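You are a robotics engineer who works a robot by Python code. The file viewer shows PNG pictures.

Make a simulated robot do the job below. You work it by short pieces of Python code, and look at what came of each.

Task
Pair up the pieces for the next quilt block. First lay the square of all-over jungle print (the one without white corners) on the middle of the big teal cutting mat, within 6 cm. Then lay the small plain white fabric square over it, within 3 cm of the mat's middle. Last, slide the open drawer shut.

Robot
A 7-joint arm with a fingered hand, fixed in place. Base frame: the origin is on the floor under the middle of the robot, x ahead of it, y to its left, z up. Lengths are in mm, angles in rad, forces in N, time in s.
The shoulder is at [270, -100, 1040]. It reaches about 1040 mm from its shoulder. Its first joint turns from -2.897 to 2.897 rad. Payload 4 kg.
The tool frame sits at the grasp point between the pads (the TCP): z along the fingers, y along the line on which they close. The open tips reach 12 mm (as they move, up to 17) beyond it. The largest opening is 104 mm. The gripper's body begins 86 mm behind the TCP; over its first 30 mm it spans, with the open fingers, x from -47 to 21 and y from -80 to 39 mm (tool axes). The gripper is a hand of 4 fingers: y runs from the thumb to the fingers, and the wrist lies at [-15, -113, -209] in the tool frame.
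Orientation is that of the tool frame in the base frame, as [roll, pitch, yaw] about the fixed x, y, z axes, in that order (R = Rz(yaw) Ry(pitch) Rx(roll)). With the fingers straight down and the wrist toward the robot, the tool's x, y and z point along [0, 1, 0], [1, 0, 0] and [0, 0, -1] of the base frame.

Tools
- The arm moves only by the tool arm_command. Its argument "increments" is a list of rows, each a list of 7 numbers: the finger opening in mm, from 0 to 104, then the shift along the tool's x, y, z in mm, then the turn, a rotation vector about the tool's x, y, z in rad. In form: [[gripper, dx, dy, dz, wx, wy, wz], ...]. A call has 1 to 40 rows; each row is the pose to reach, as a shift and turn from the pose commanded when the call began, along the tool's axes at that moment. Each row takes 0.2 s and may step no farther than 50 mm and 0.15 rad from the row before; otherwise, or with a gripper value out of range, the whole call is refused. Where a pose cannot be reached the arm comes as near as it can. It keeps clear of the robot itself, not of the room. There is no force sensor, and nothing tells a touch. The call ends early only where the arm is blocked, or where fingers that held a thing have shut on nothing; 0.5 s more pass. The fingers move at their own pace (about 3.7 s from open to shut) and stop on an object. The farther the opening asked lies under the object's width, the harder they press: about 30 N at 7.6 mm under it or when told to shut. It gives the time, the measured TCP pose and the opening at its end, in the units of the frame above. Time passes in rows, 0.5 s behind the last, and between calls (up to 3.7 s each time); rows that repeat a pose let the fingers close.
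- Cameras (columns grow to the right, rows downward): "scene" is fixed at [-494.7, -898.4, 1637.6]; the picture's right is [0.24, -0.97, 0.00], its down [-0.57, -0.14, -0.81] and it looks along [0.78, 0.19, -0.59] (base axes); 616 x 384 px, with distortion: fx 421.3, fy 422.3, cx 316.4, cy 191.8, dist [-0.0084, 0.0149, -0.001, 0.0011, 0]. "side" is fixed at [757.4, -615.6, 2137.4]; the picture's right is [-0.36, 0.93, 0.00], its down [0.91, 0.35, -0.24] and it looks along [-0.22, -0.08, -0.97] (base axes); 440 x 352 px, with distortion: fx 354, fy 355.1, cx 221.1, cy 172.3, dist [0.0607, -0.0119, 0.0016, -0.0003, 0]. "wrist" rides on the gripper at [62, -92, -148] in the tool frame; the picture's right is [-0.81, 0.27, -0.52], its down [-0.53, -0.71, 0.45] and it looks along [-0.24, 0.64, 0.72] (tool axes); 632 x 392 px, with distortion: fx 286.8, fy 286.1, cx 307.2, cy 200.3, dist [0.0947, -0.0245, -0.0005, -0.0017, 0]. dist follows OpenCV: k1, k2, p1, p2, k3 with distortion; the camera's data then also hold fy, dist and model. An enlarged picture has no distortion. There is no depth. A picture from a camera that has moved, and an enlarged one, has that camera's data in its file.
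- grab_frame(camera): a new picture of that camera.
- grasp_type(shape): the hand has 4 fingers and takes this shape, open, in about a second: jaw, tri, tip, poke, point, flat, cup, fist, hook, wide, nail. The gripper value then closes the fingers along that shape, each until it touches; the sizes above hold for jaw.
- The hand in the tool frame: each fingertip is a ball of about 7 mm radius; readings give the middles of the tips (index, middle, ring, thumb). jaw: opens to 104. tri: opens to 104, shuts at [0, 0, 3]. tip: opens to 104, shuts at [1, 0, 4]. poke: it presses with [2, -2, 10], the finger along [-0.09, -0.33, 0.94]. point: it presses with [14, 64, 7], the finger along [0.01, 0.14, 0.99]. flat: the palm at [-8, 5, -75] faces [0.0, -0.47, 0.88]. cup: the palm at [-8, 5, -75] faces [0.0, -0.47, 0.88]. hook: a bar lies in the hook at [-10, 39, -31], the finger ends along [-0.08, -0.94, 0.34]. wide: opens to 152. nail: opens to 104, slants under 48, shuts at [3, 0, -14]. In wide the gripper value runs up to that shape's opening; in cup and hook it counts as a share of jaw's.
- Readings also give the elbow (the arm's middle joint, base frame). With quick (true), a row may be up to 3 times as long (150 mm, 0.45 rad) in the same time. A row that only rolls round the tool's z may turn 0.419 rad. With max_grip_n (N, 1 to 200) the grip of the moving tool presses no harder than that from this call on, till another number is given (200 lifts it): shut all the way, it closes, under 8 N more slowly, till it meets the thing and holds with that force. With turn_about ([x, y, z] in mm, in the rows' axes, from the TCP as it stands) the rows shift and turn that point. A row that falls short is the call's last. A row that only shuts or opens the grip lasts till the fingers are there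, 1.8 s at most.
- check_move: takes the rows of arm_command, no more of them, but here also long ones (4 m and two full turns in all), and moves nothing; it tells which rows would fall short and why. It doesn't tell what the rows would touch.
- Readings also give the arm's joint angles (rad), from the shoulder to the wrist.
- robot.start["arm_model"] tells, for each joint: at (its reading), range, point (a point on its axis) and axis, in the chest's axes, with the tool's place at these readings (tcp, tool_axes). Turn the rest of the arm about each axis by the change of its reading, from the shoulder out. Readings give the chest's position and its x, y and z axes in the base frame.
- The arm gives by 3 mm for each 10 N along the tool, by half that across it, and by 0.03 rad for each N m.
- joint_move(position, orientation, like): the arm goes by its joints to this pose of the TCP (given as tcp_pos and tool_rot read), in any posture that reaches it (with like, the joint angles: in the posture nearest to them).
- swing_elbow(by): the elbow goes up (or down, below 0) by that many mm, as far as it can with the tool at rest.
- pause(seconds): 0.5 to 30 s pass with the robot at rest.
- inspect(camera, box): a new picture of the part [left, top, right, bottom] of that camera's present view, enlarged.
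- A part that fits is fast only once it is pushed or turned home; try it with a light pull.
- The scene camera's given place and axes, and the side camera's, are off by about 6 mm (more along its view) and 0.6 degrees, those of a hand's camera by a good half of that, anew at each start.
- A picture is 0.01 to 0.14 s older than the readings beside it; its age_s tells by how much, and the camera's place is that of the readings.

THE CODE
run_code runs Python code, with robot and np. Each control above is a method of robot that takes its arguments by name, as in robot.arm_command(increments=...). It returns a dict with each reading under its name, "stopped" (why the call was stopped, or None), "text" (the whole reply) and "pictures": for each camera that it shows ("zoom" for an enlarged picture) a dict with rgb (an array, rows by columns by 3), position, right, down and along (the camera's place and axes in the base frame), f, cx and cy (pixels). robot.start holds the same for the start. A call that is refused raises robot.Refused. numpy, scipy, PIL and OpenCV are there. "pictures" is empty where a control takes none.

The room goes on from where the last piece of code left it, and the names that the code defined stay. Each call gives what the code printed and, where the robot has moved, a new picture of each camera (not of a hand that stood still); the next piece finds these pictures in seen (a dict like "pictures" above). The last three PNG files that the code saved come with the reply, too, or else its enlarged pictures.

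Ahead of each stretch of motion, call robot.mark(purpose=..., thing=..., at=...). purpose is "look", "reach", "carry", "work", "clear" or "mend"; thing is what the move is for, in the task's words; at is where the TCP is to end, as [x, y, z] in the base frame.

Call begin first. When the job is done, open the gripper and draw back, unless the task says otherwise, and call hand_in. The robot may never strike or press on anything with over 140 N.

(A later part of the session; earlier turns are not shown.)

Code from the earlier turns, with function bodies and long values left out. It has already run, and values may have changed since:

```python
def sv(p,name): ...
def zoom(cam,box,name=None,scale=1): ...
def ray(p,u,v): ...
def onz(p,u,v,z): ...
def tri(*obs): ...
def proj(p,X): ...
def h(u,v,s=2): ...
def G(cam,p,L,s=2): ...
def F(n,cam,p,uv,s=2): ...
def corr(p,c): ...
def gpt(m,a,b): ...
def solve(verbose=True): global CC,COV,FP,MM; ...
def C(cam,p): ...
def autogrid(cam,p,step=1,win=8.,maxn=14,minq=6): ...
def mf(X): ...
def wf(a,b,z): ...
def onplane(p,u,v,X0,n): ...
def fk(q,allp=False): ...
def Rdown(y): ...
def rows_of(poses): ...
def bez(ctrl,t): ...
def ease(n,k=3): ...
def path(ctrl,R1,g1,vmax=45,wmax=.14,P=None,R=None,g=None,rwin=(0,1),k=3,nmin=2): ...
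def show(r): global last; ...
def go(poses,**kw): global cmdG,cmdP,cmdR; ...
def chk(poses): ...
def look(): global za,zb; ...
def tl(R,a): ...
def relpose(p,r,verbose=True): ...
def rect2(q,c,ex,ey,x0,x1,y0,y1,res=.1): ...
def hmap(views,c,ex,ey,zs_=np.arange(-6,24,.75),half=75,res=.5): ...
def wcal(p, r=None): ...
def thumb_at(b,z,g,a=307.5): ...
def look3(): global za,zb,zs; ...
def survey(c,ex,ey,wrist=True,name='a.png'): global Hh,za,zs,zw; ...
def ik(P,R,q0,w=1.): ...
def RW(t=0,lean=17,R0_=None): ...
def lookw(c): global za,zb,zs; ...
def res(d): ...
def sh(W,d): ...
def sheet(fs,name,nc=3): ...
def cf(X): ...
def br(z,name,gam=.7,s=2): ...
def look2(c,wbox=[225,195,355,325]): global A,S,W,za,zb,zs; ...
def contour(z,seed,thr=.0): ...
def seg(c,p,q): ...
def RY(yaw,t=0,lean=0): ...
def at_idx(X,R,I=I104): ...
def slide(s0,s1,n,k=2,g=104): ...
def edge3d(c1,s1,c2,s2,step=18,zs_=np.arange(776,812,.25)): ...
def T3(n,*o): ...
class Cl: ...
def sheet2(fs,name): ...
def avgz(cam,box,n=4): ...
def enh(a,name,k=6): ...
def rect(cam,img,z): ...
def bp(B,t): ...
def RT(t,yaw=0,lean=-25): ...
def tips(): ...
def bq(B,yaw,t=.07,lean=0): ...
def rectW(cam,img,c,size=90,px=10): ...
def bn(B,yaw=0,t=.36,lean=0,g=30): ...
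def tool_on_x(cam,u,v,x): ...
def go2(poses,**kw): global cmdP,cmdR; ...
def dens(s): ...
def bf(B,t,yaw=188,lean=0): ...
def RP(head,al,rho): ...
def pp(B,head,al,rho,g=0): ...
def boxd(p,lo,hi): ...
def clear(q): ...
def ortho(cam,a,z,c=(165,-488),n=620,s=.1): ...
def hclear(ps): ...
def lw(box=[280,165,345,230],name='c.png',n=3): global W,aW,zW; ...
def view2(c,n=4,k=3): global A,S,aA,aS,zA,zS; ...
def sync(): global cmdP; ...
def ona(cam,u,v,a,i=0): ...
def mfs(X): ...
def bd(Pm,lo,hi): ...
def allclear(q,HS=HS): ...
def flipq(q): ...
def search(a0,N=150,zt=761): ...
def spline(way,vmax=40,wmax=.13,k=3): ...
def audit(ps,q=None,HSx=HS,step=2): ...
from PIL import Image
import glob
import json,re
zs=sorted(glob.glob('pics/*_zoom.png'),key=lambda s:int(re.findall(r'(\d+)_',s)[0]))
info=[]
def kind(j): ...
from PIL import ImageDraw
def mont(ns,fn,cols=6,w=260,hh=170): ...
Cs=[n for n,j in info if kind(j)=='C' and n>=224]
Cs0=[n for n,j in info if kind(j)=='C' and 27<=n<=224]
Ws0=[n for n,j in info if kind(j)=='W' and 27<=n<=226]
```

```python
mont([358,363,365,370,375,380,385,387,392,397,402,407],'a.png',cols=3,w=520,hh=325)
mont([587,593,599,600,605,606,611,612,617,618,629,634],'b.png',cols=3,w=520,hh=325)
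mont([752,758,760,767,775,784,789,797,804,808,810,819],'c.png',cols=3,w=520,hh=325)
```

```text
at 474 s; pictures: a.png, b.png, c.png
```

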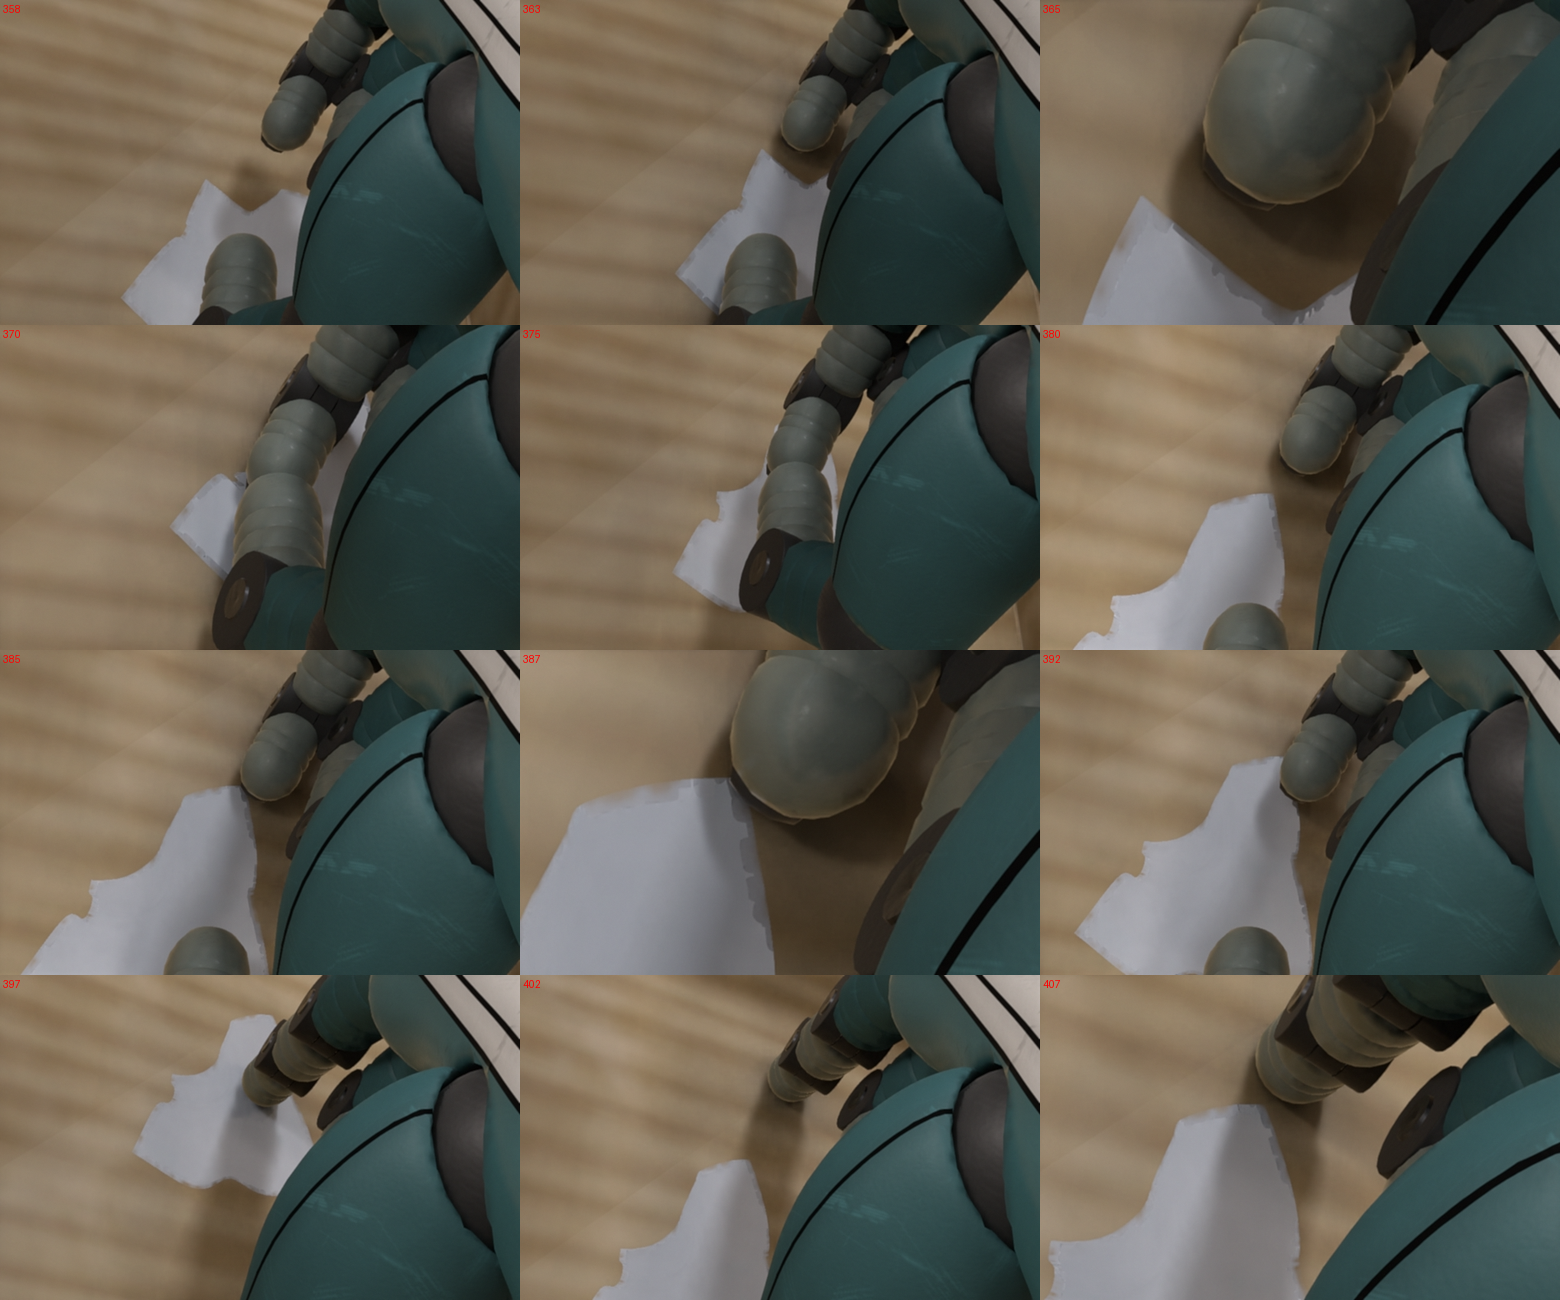

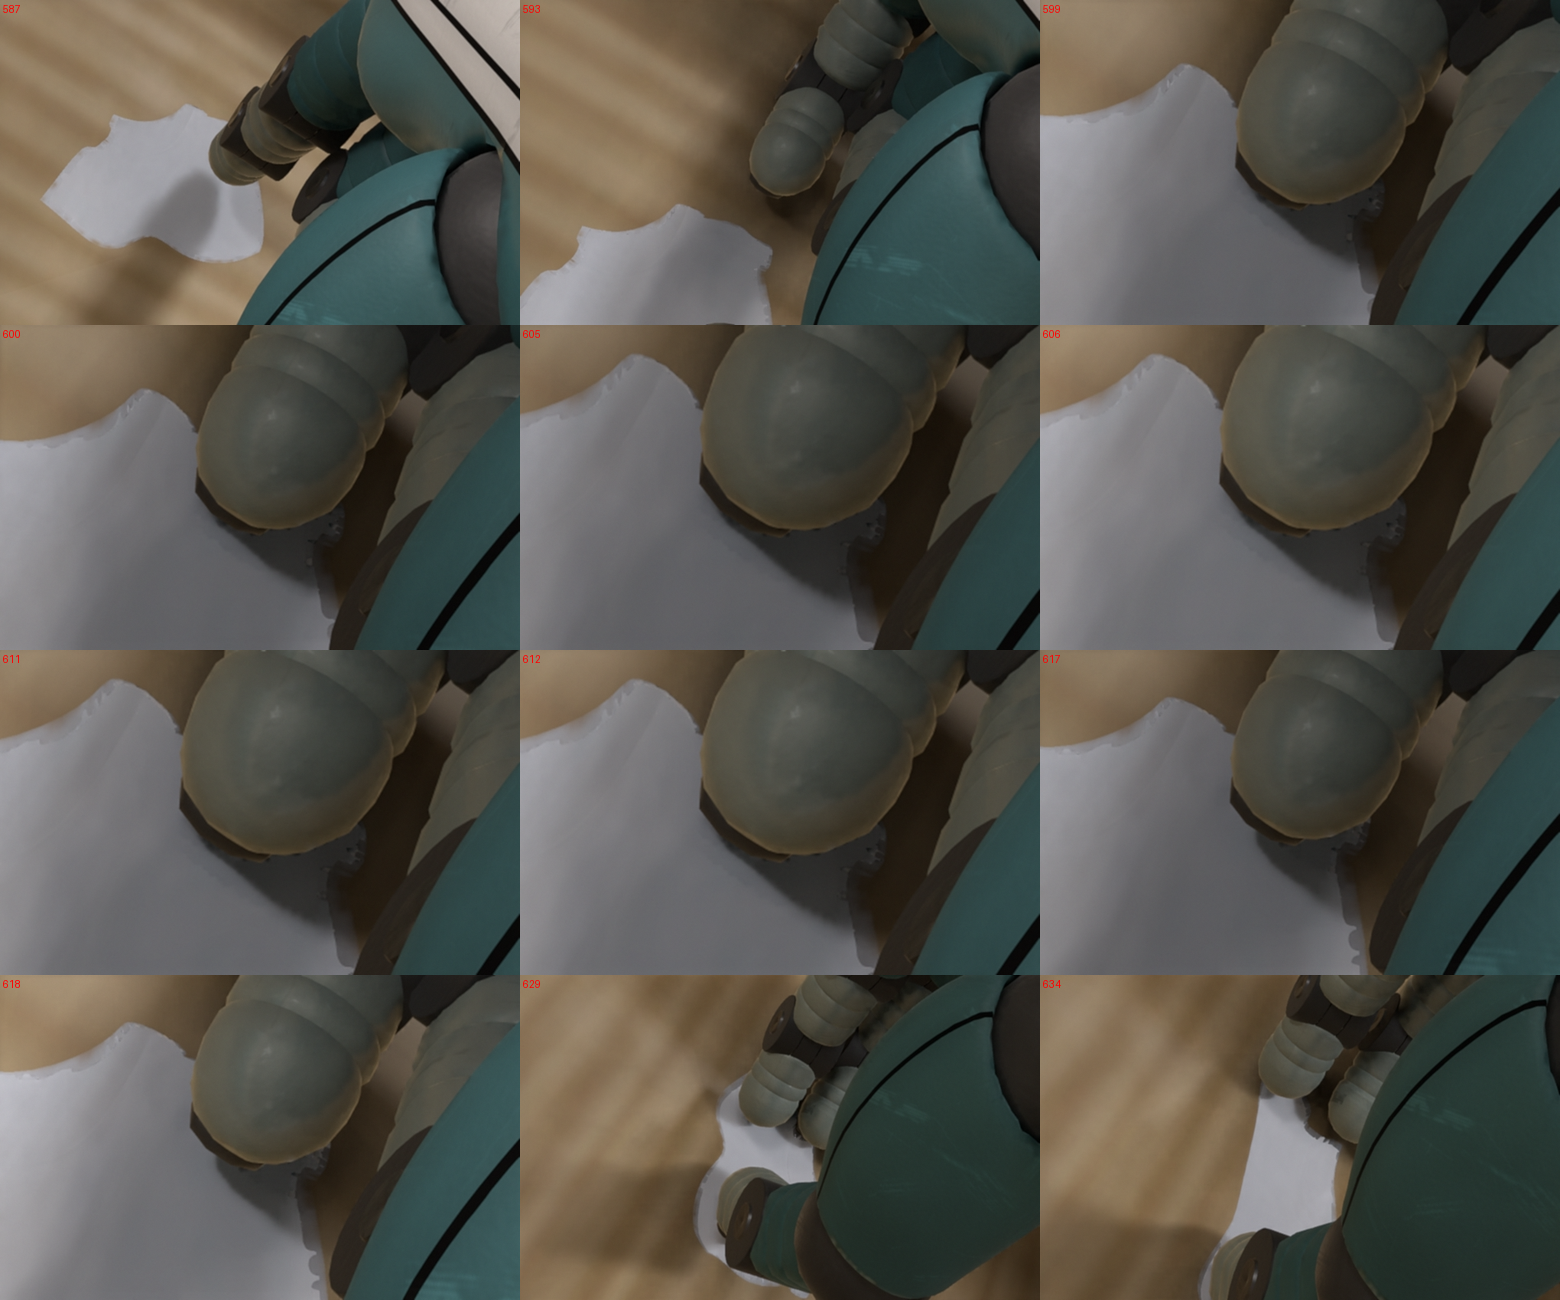

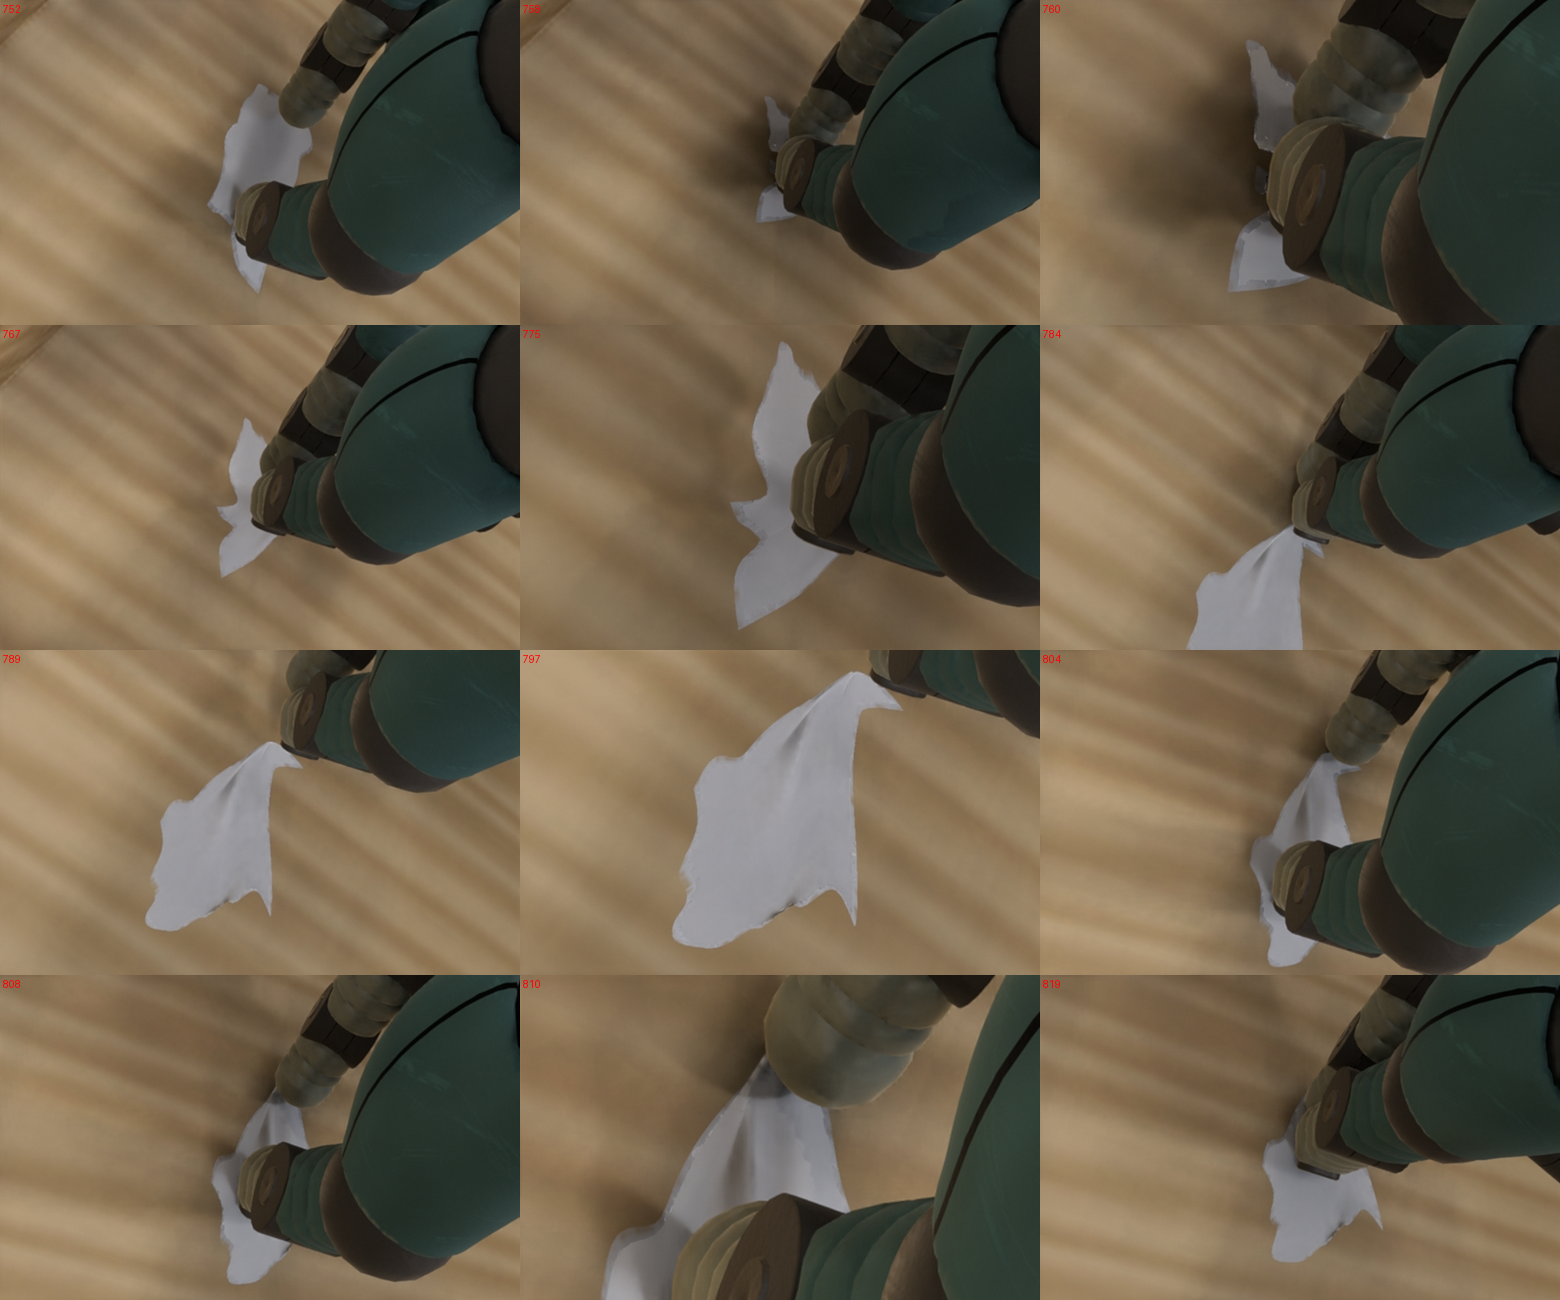

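```python
def mont2(ns,fn,cols=2,w=760,hh=470,gam=0.7):
    rows=(len(ns)+cols-1)//cols
    M_=Image.new('RGB',(cols*w,rows*hh))
    for k,n in enumerate(ns):
        a=np.array(Image.open('pics/%03d_zoom.png'%n).convert('RGB')).astype(float)
        a=np.clip(a/np.percentile(a,99.5),0,1)**gam*255
        im=Image.fromarray(a.astype('uint8')).resize((w,hh),Image.LANCZOS)
        ImageDraw.Draw(im).text((3,3),str(n),fill=(255,0,0))
        M_.paste(im,((k%cols)*w,(k//cols)*hh))
    M_.save(fn)
mont2([266,271,280,290,295,300],'a.png',gam=1.2)
mont2([305,311,334,346,351,365],'b.png',gam=1.2)
mont2([866,875,892,900,906,929],'c.png',gam=1.2)
```

```text
at 474 s; pictures: a.png, b.png, c.png
```

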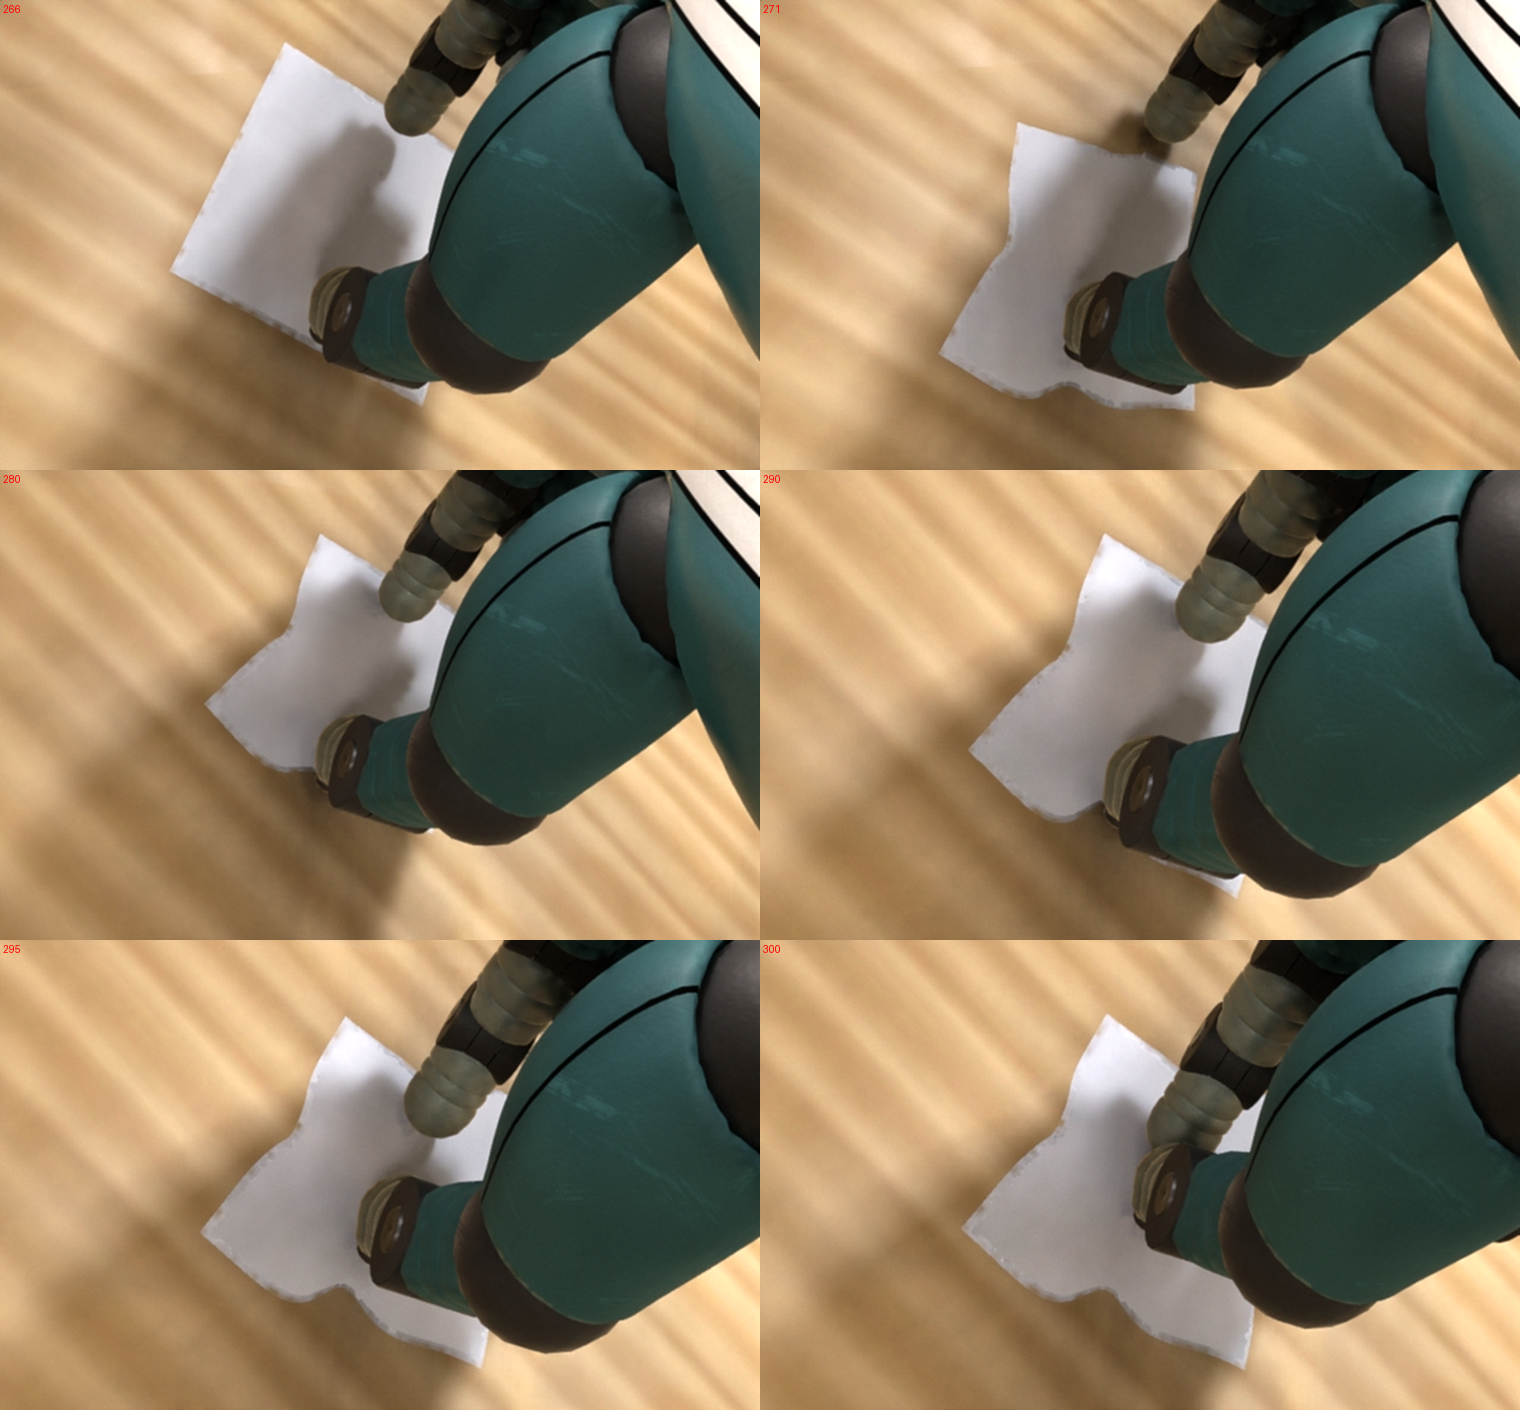

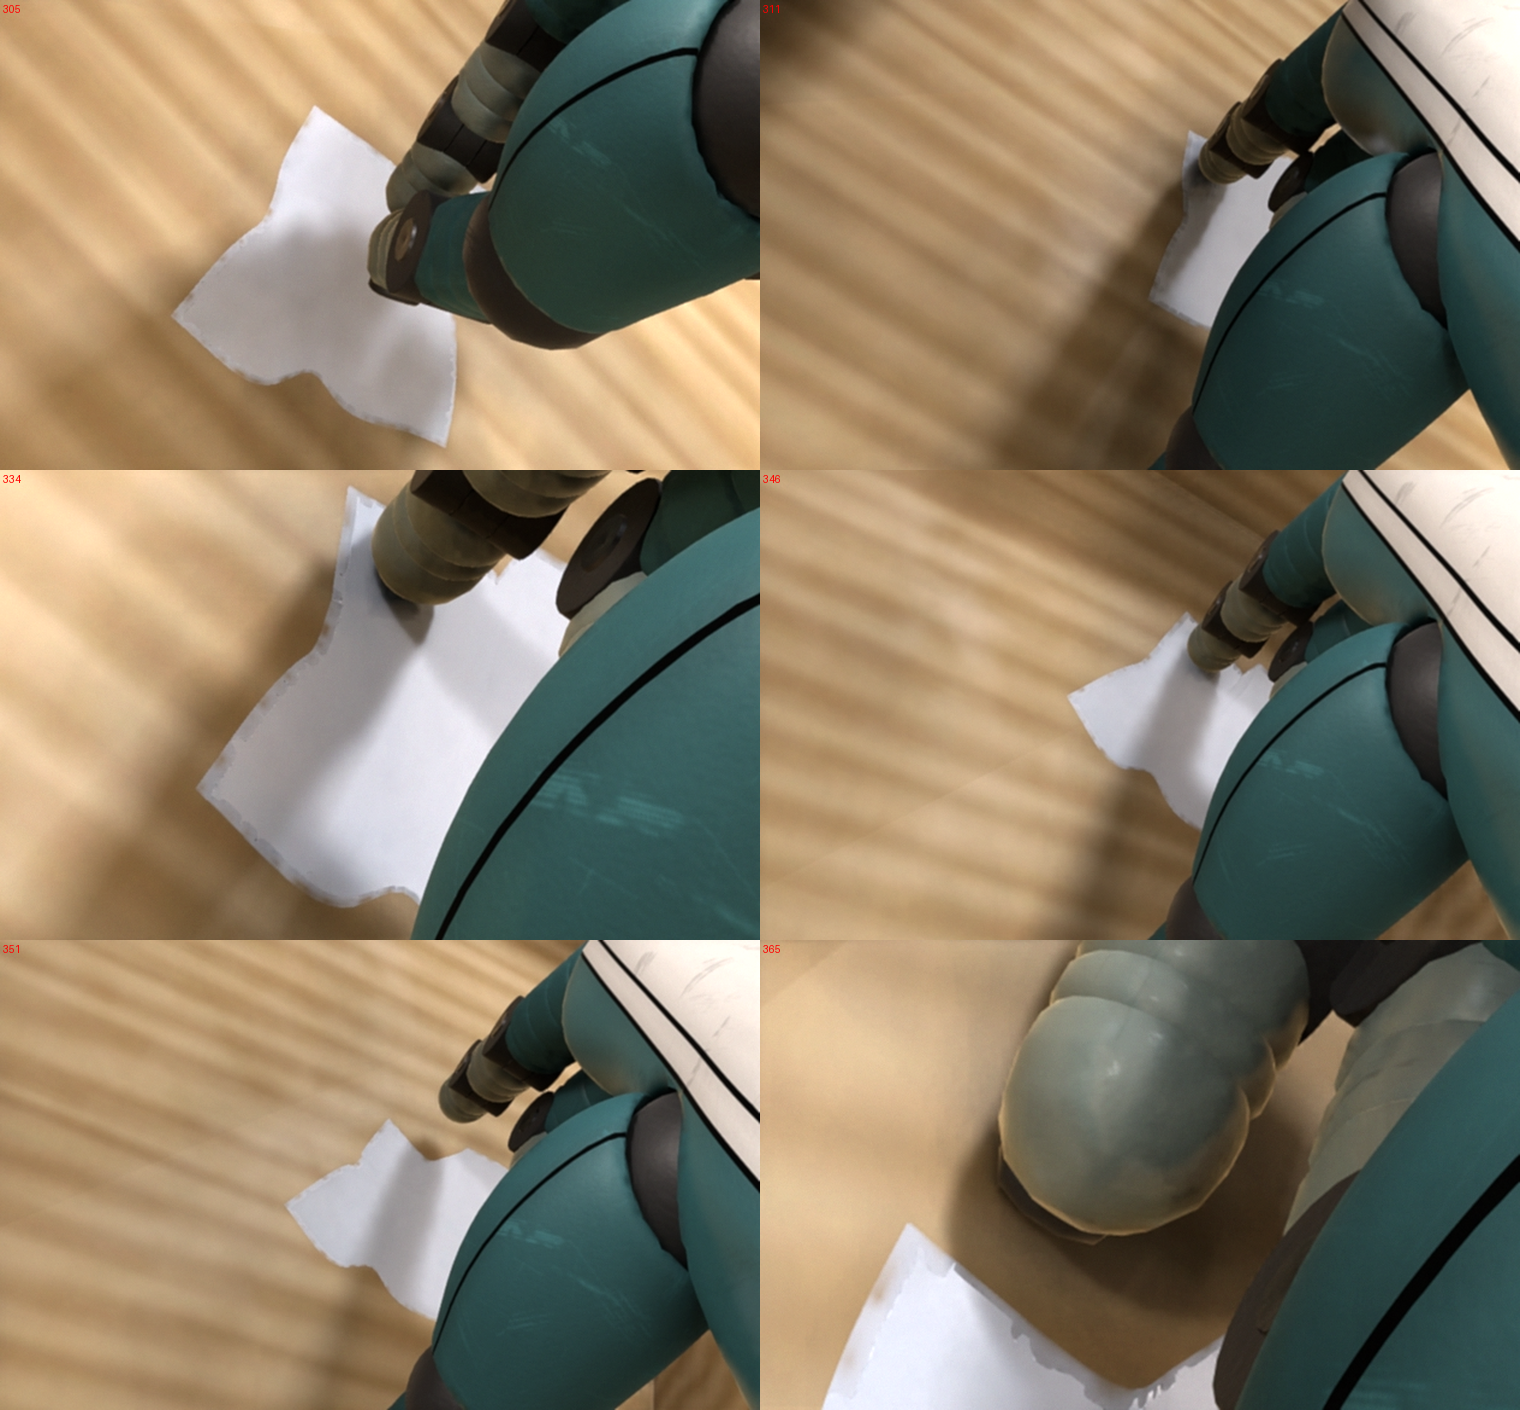

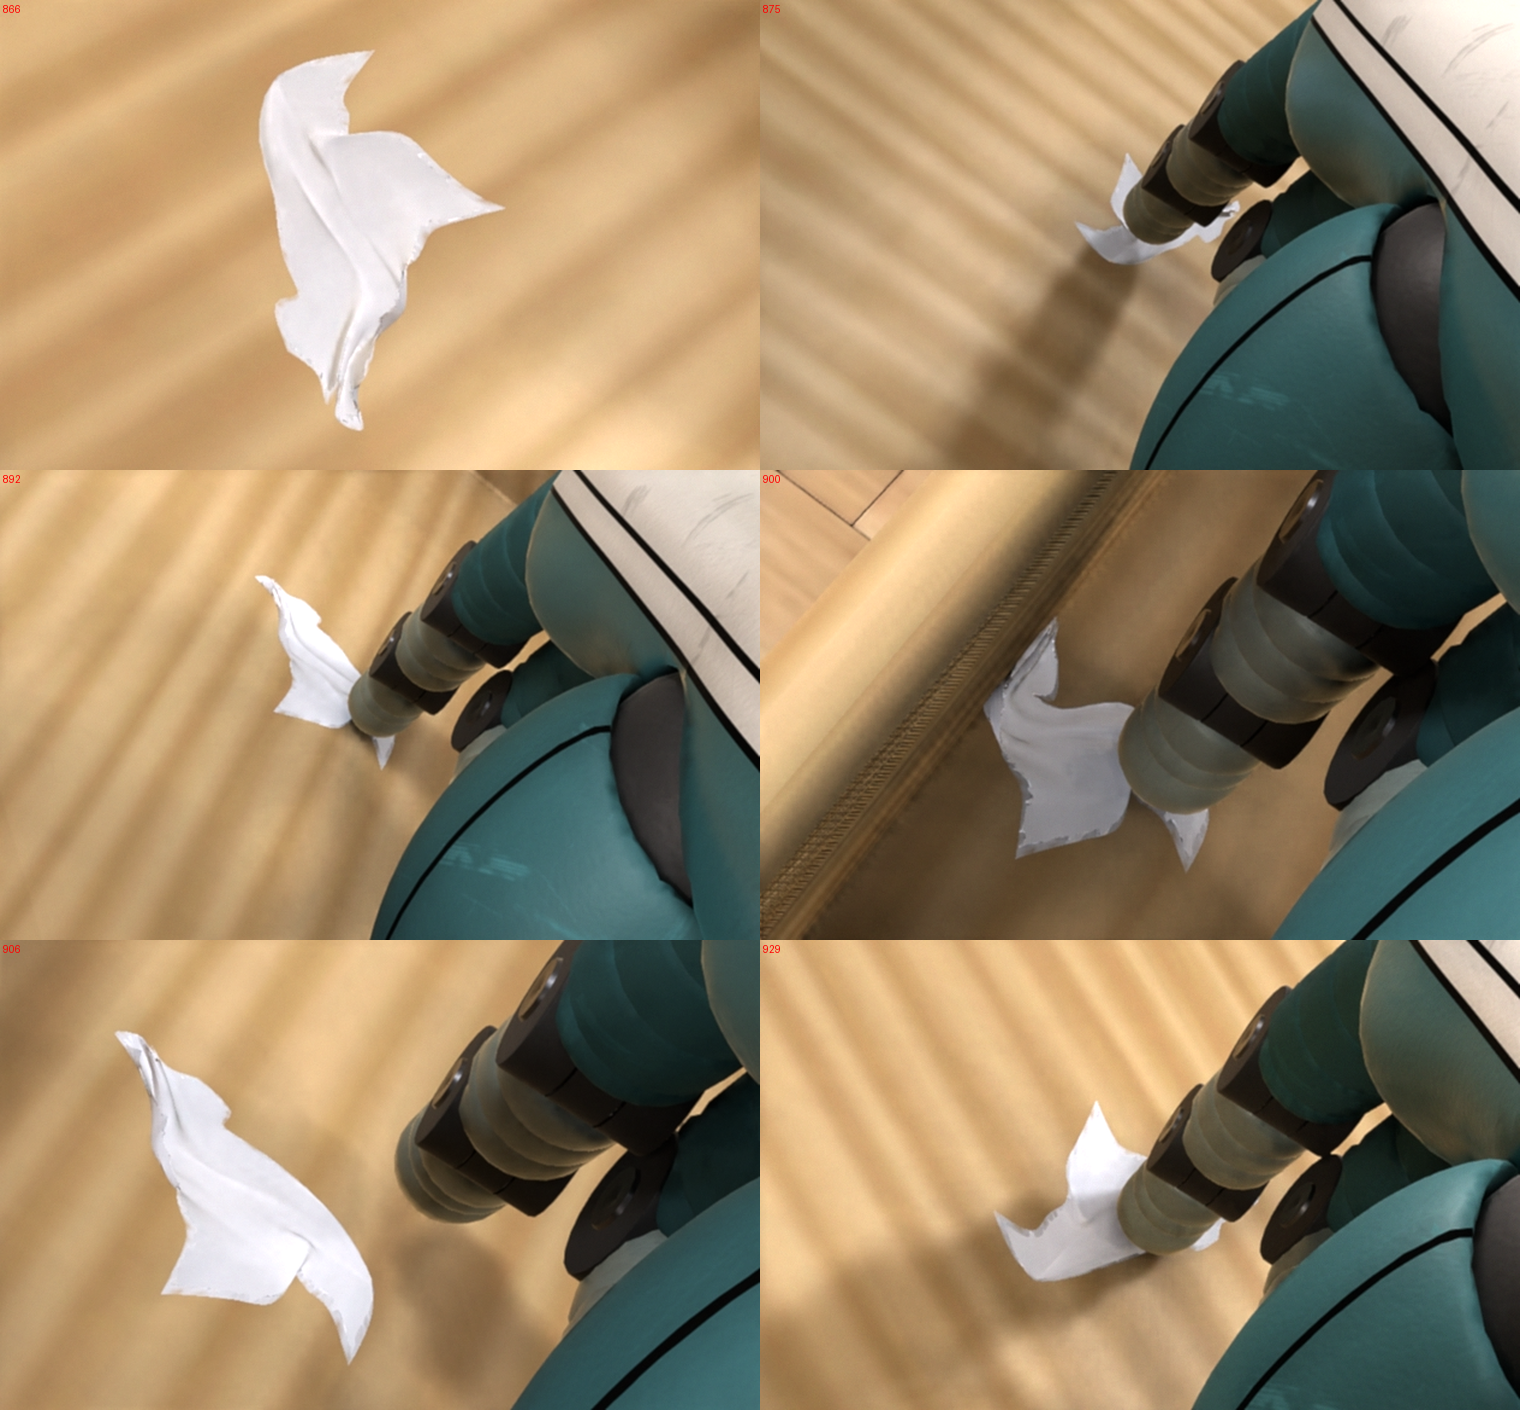

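```python
mont2([56,60,64,66,73,76],'a.png',gam=0.8)
mont2([104,113,118,123,169,177],'b.png',gam=0.8)
mont2([191,202,207,211,216,222],'c.png',gam=0.8)
```

```text
at 474 s; pictures: a.png, b.png, c.png
```

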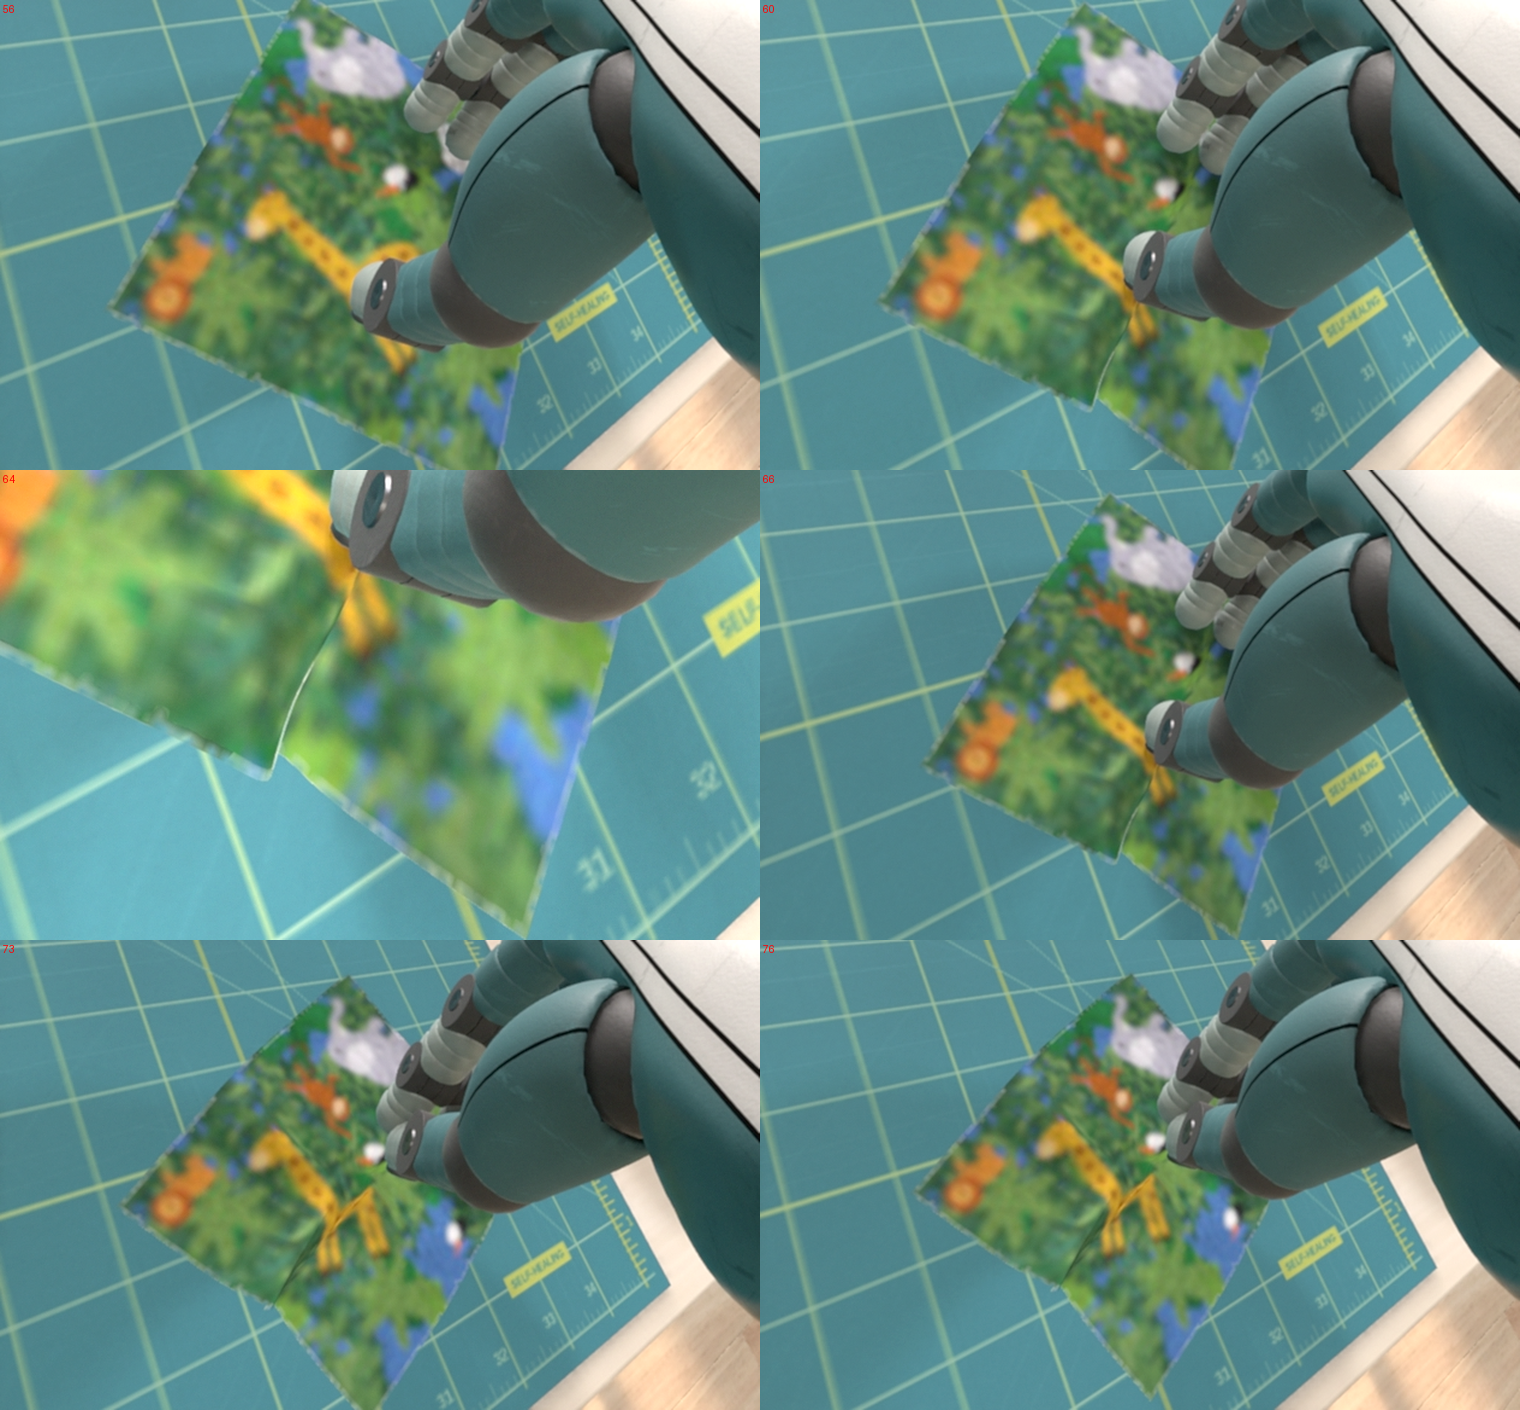

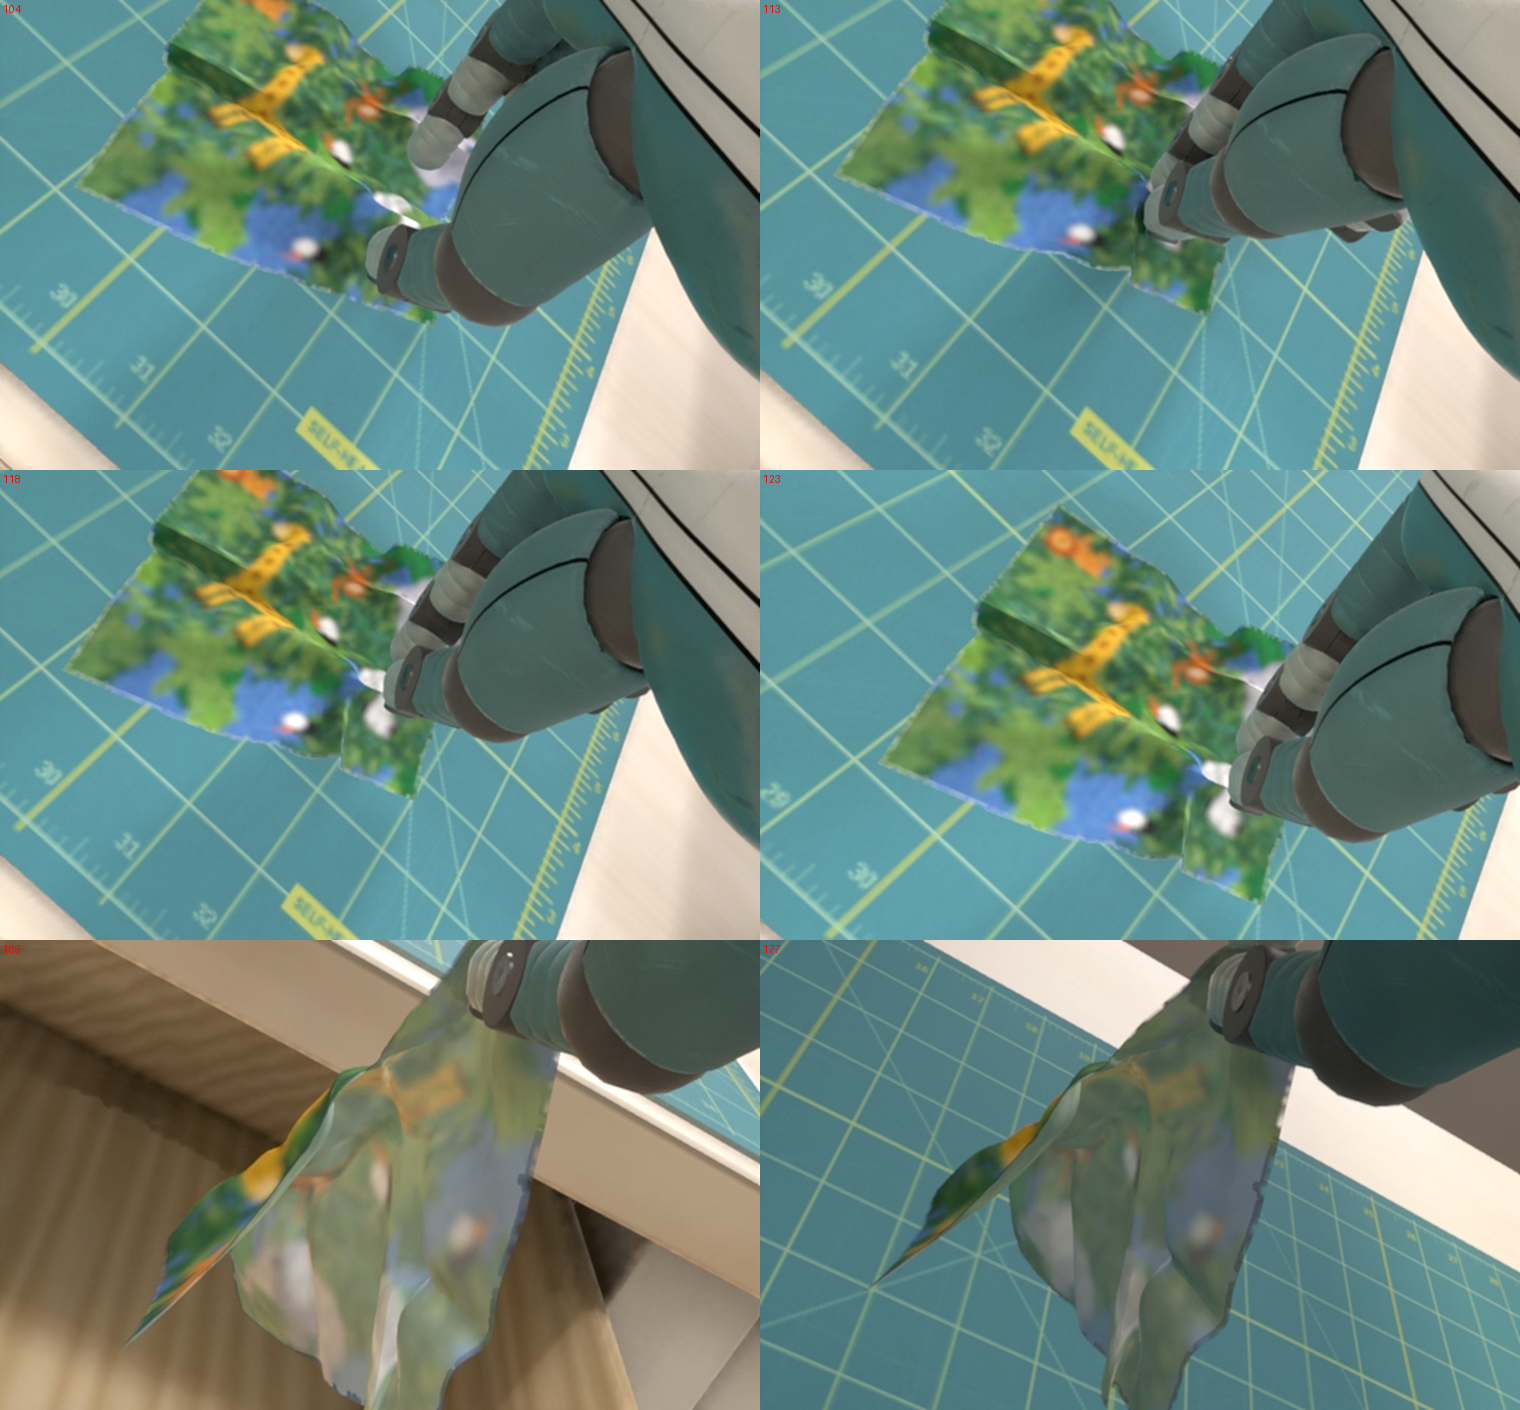

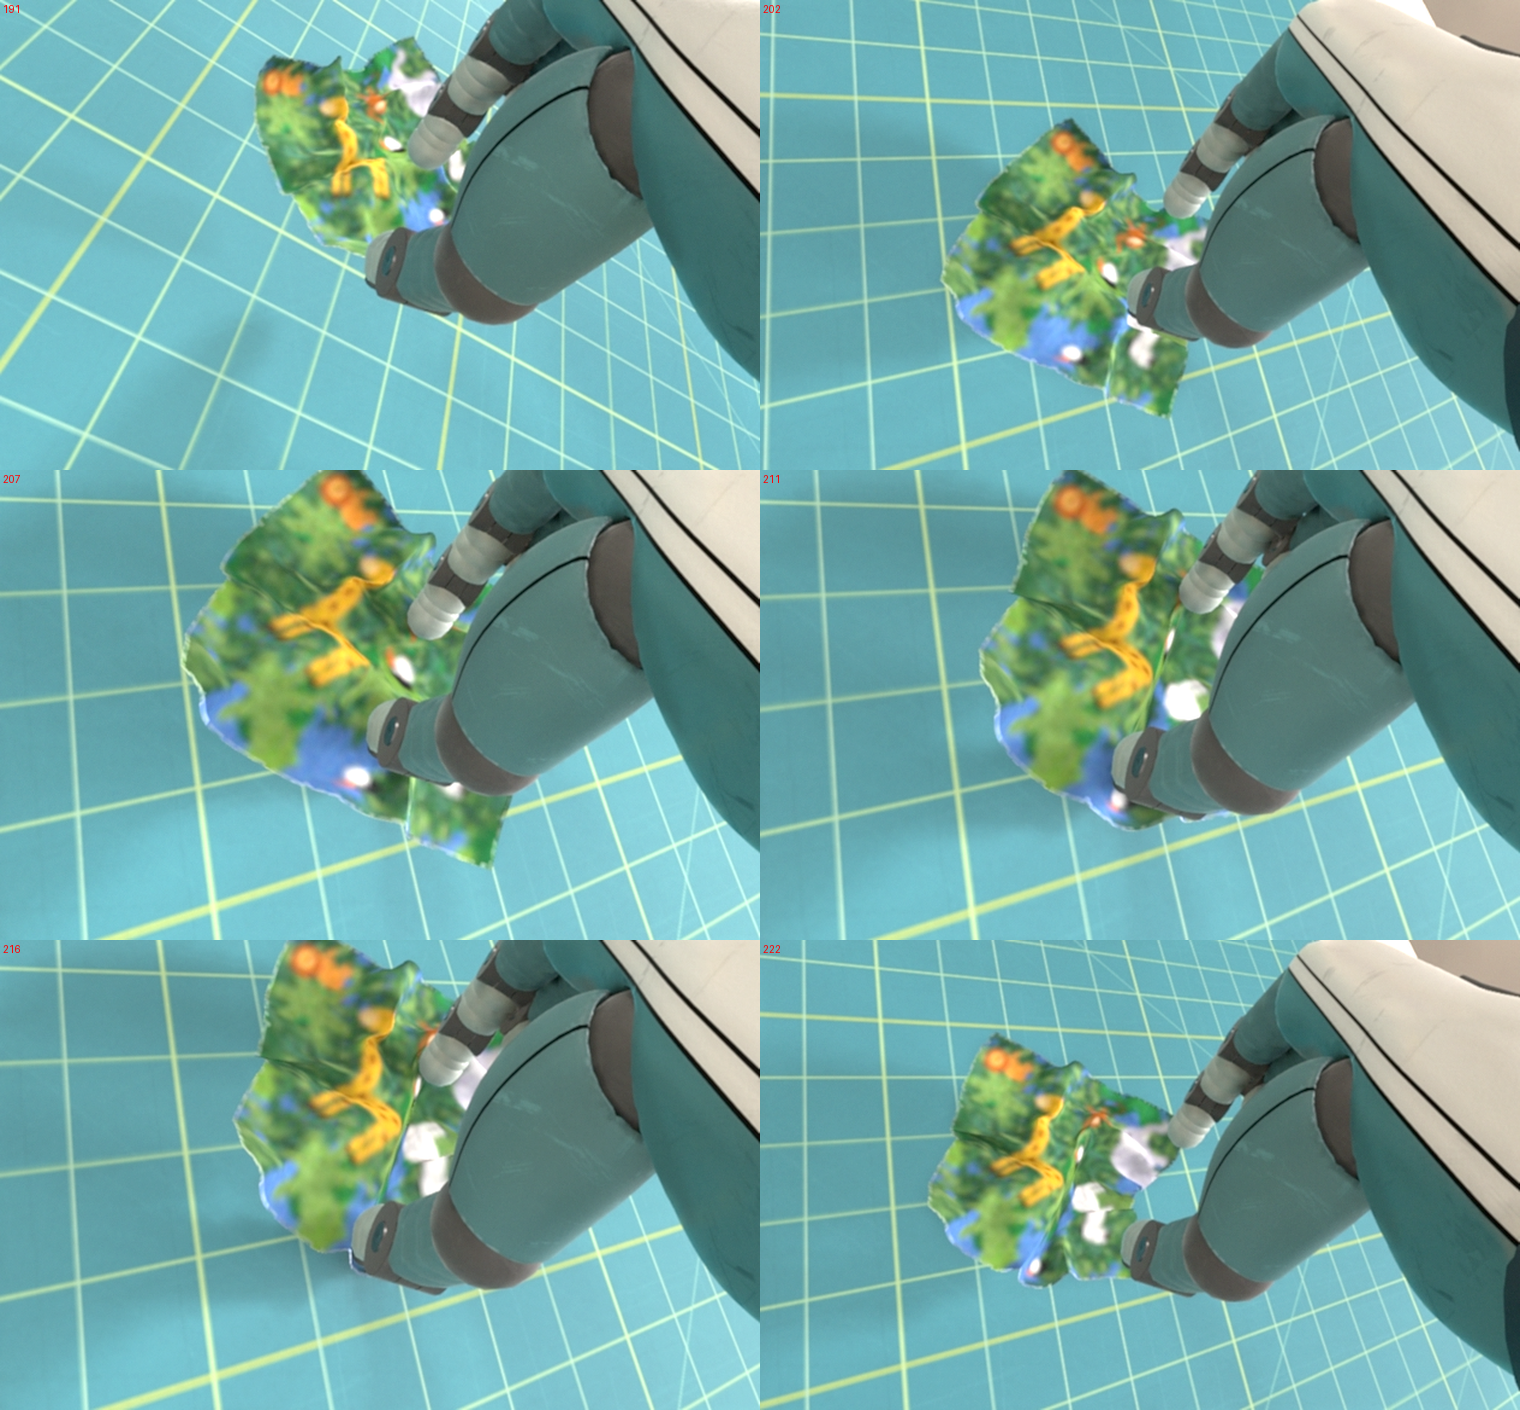

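```python
def Z(cam,box,n=3):
    acc=None
    for k in range(n):
        z=robot.inspect(camera=cam,box=box)['pictures']['zoom']
        acc=z['rgb'].astype(float) if acc is None else acc+z['rgb']
    z=dict(z); z['rgb']=(acc/n).astype('uint8'); return z
def SV(z,fn,s=2,gam=1.0):
    a=z['rgb'].astype(float)
    if gam!=1: a=np.clip(a/np.percentile(a,99.7),0,1)**gam*255
    im=Image.fromarray(a.astype('uint8')); im.resize((im.width*s,im.height*s),Image.LANCZOS).save(fn)
zp1=Z('side',[100,68,156,112]);SV(zp1,'a.png',3)
zp2=Z('scene',[485,242,533,272]);SV(zp2,'b.png',2)
zp3=Z('scene',[310,85,400,141]);SV(zp3,'c.png',2)
```

```text
at 474 s; pictures: a.png, b.png, c.png
```

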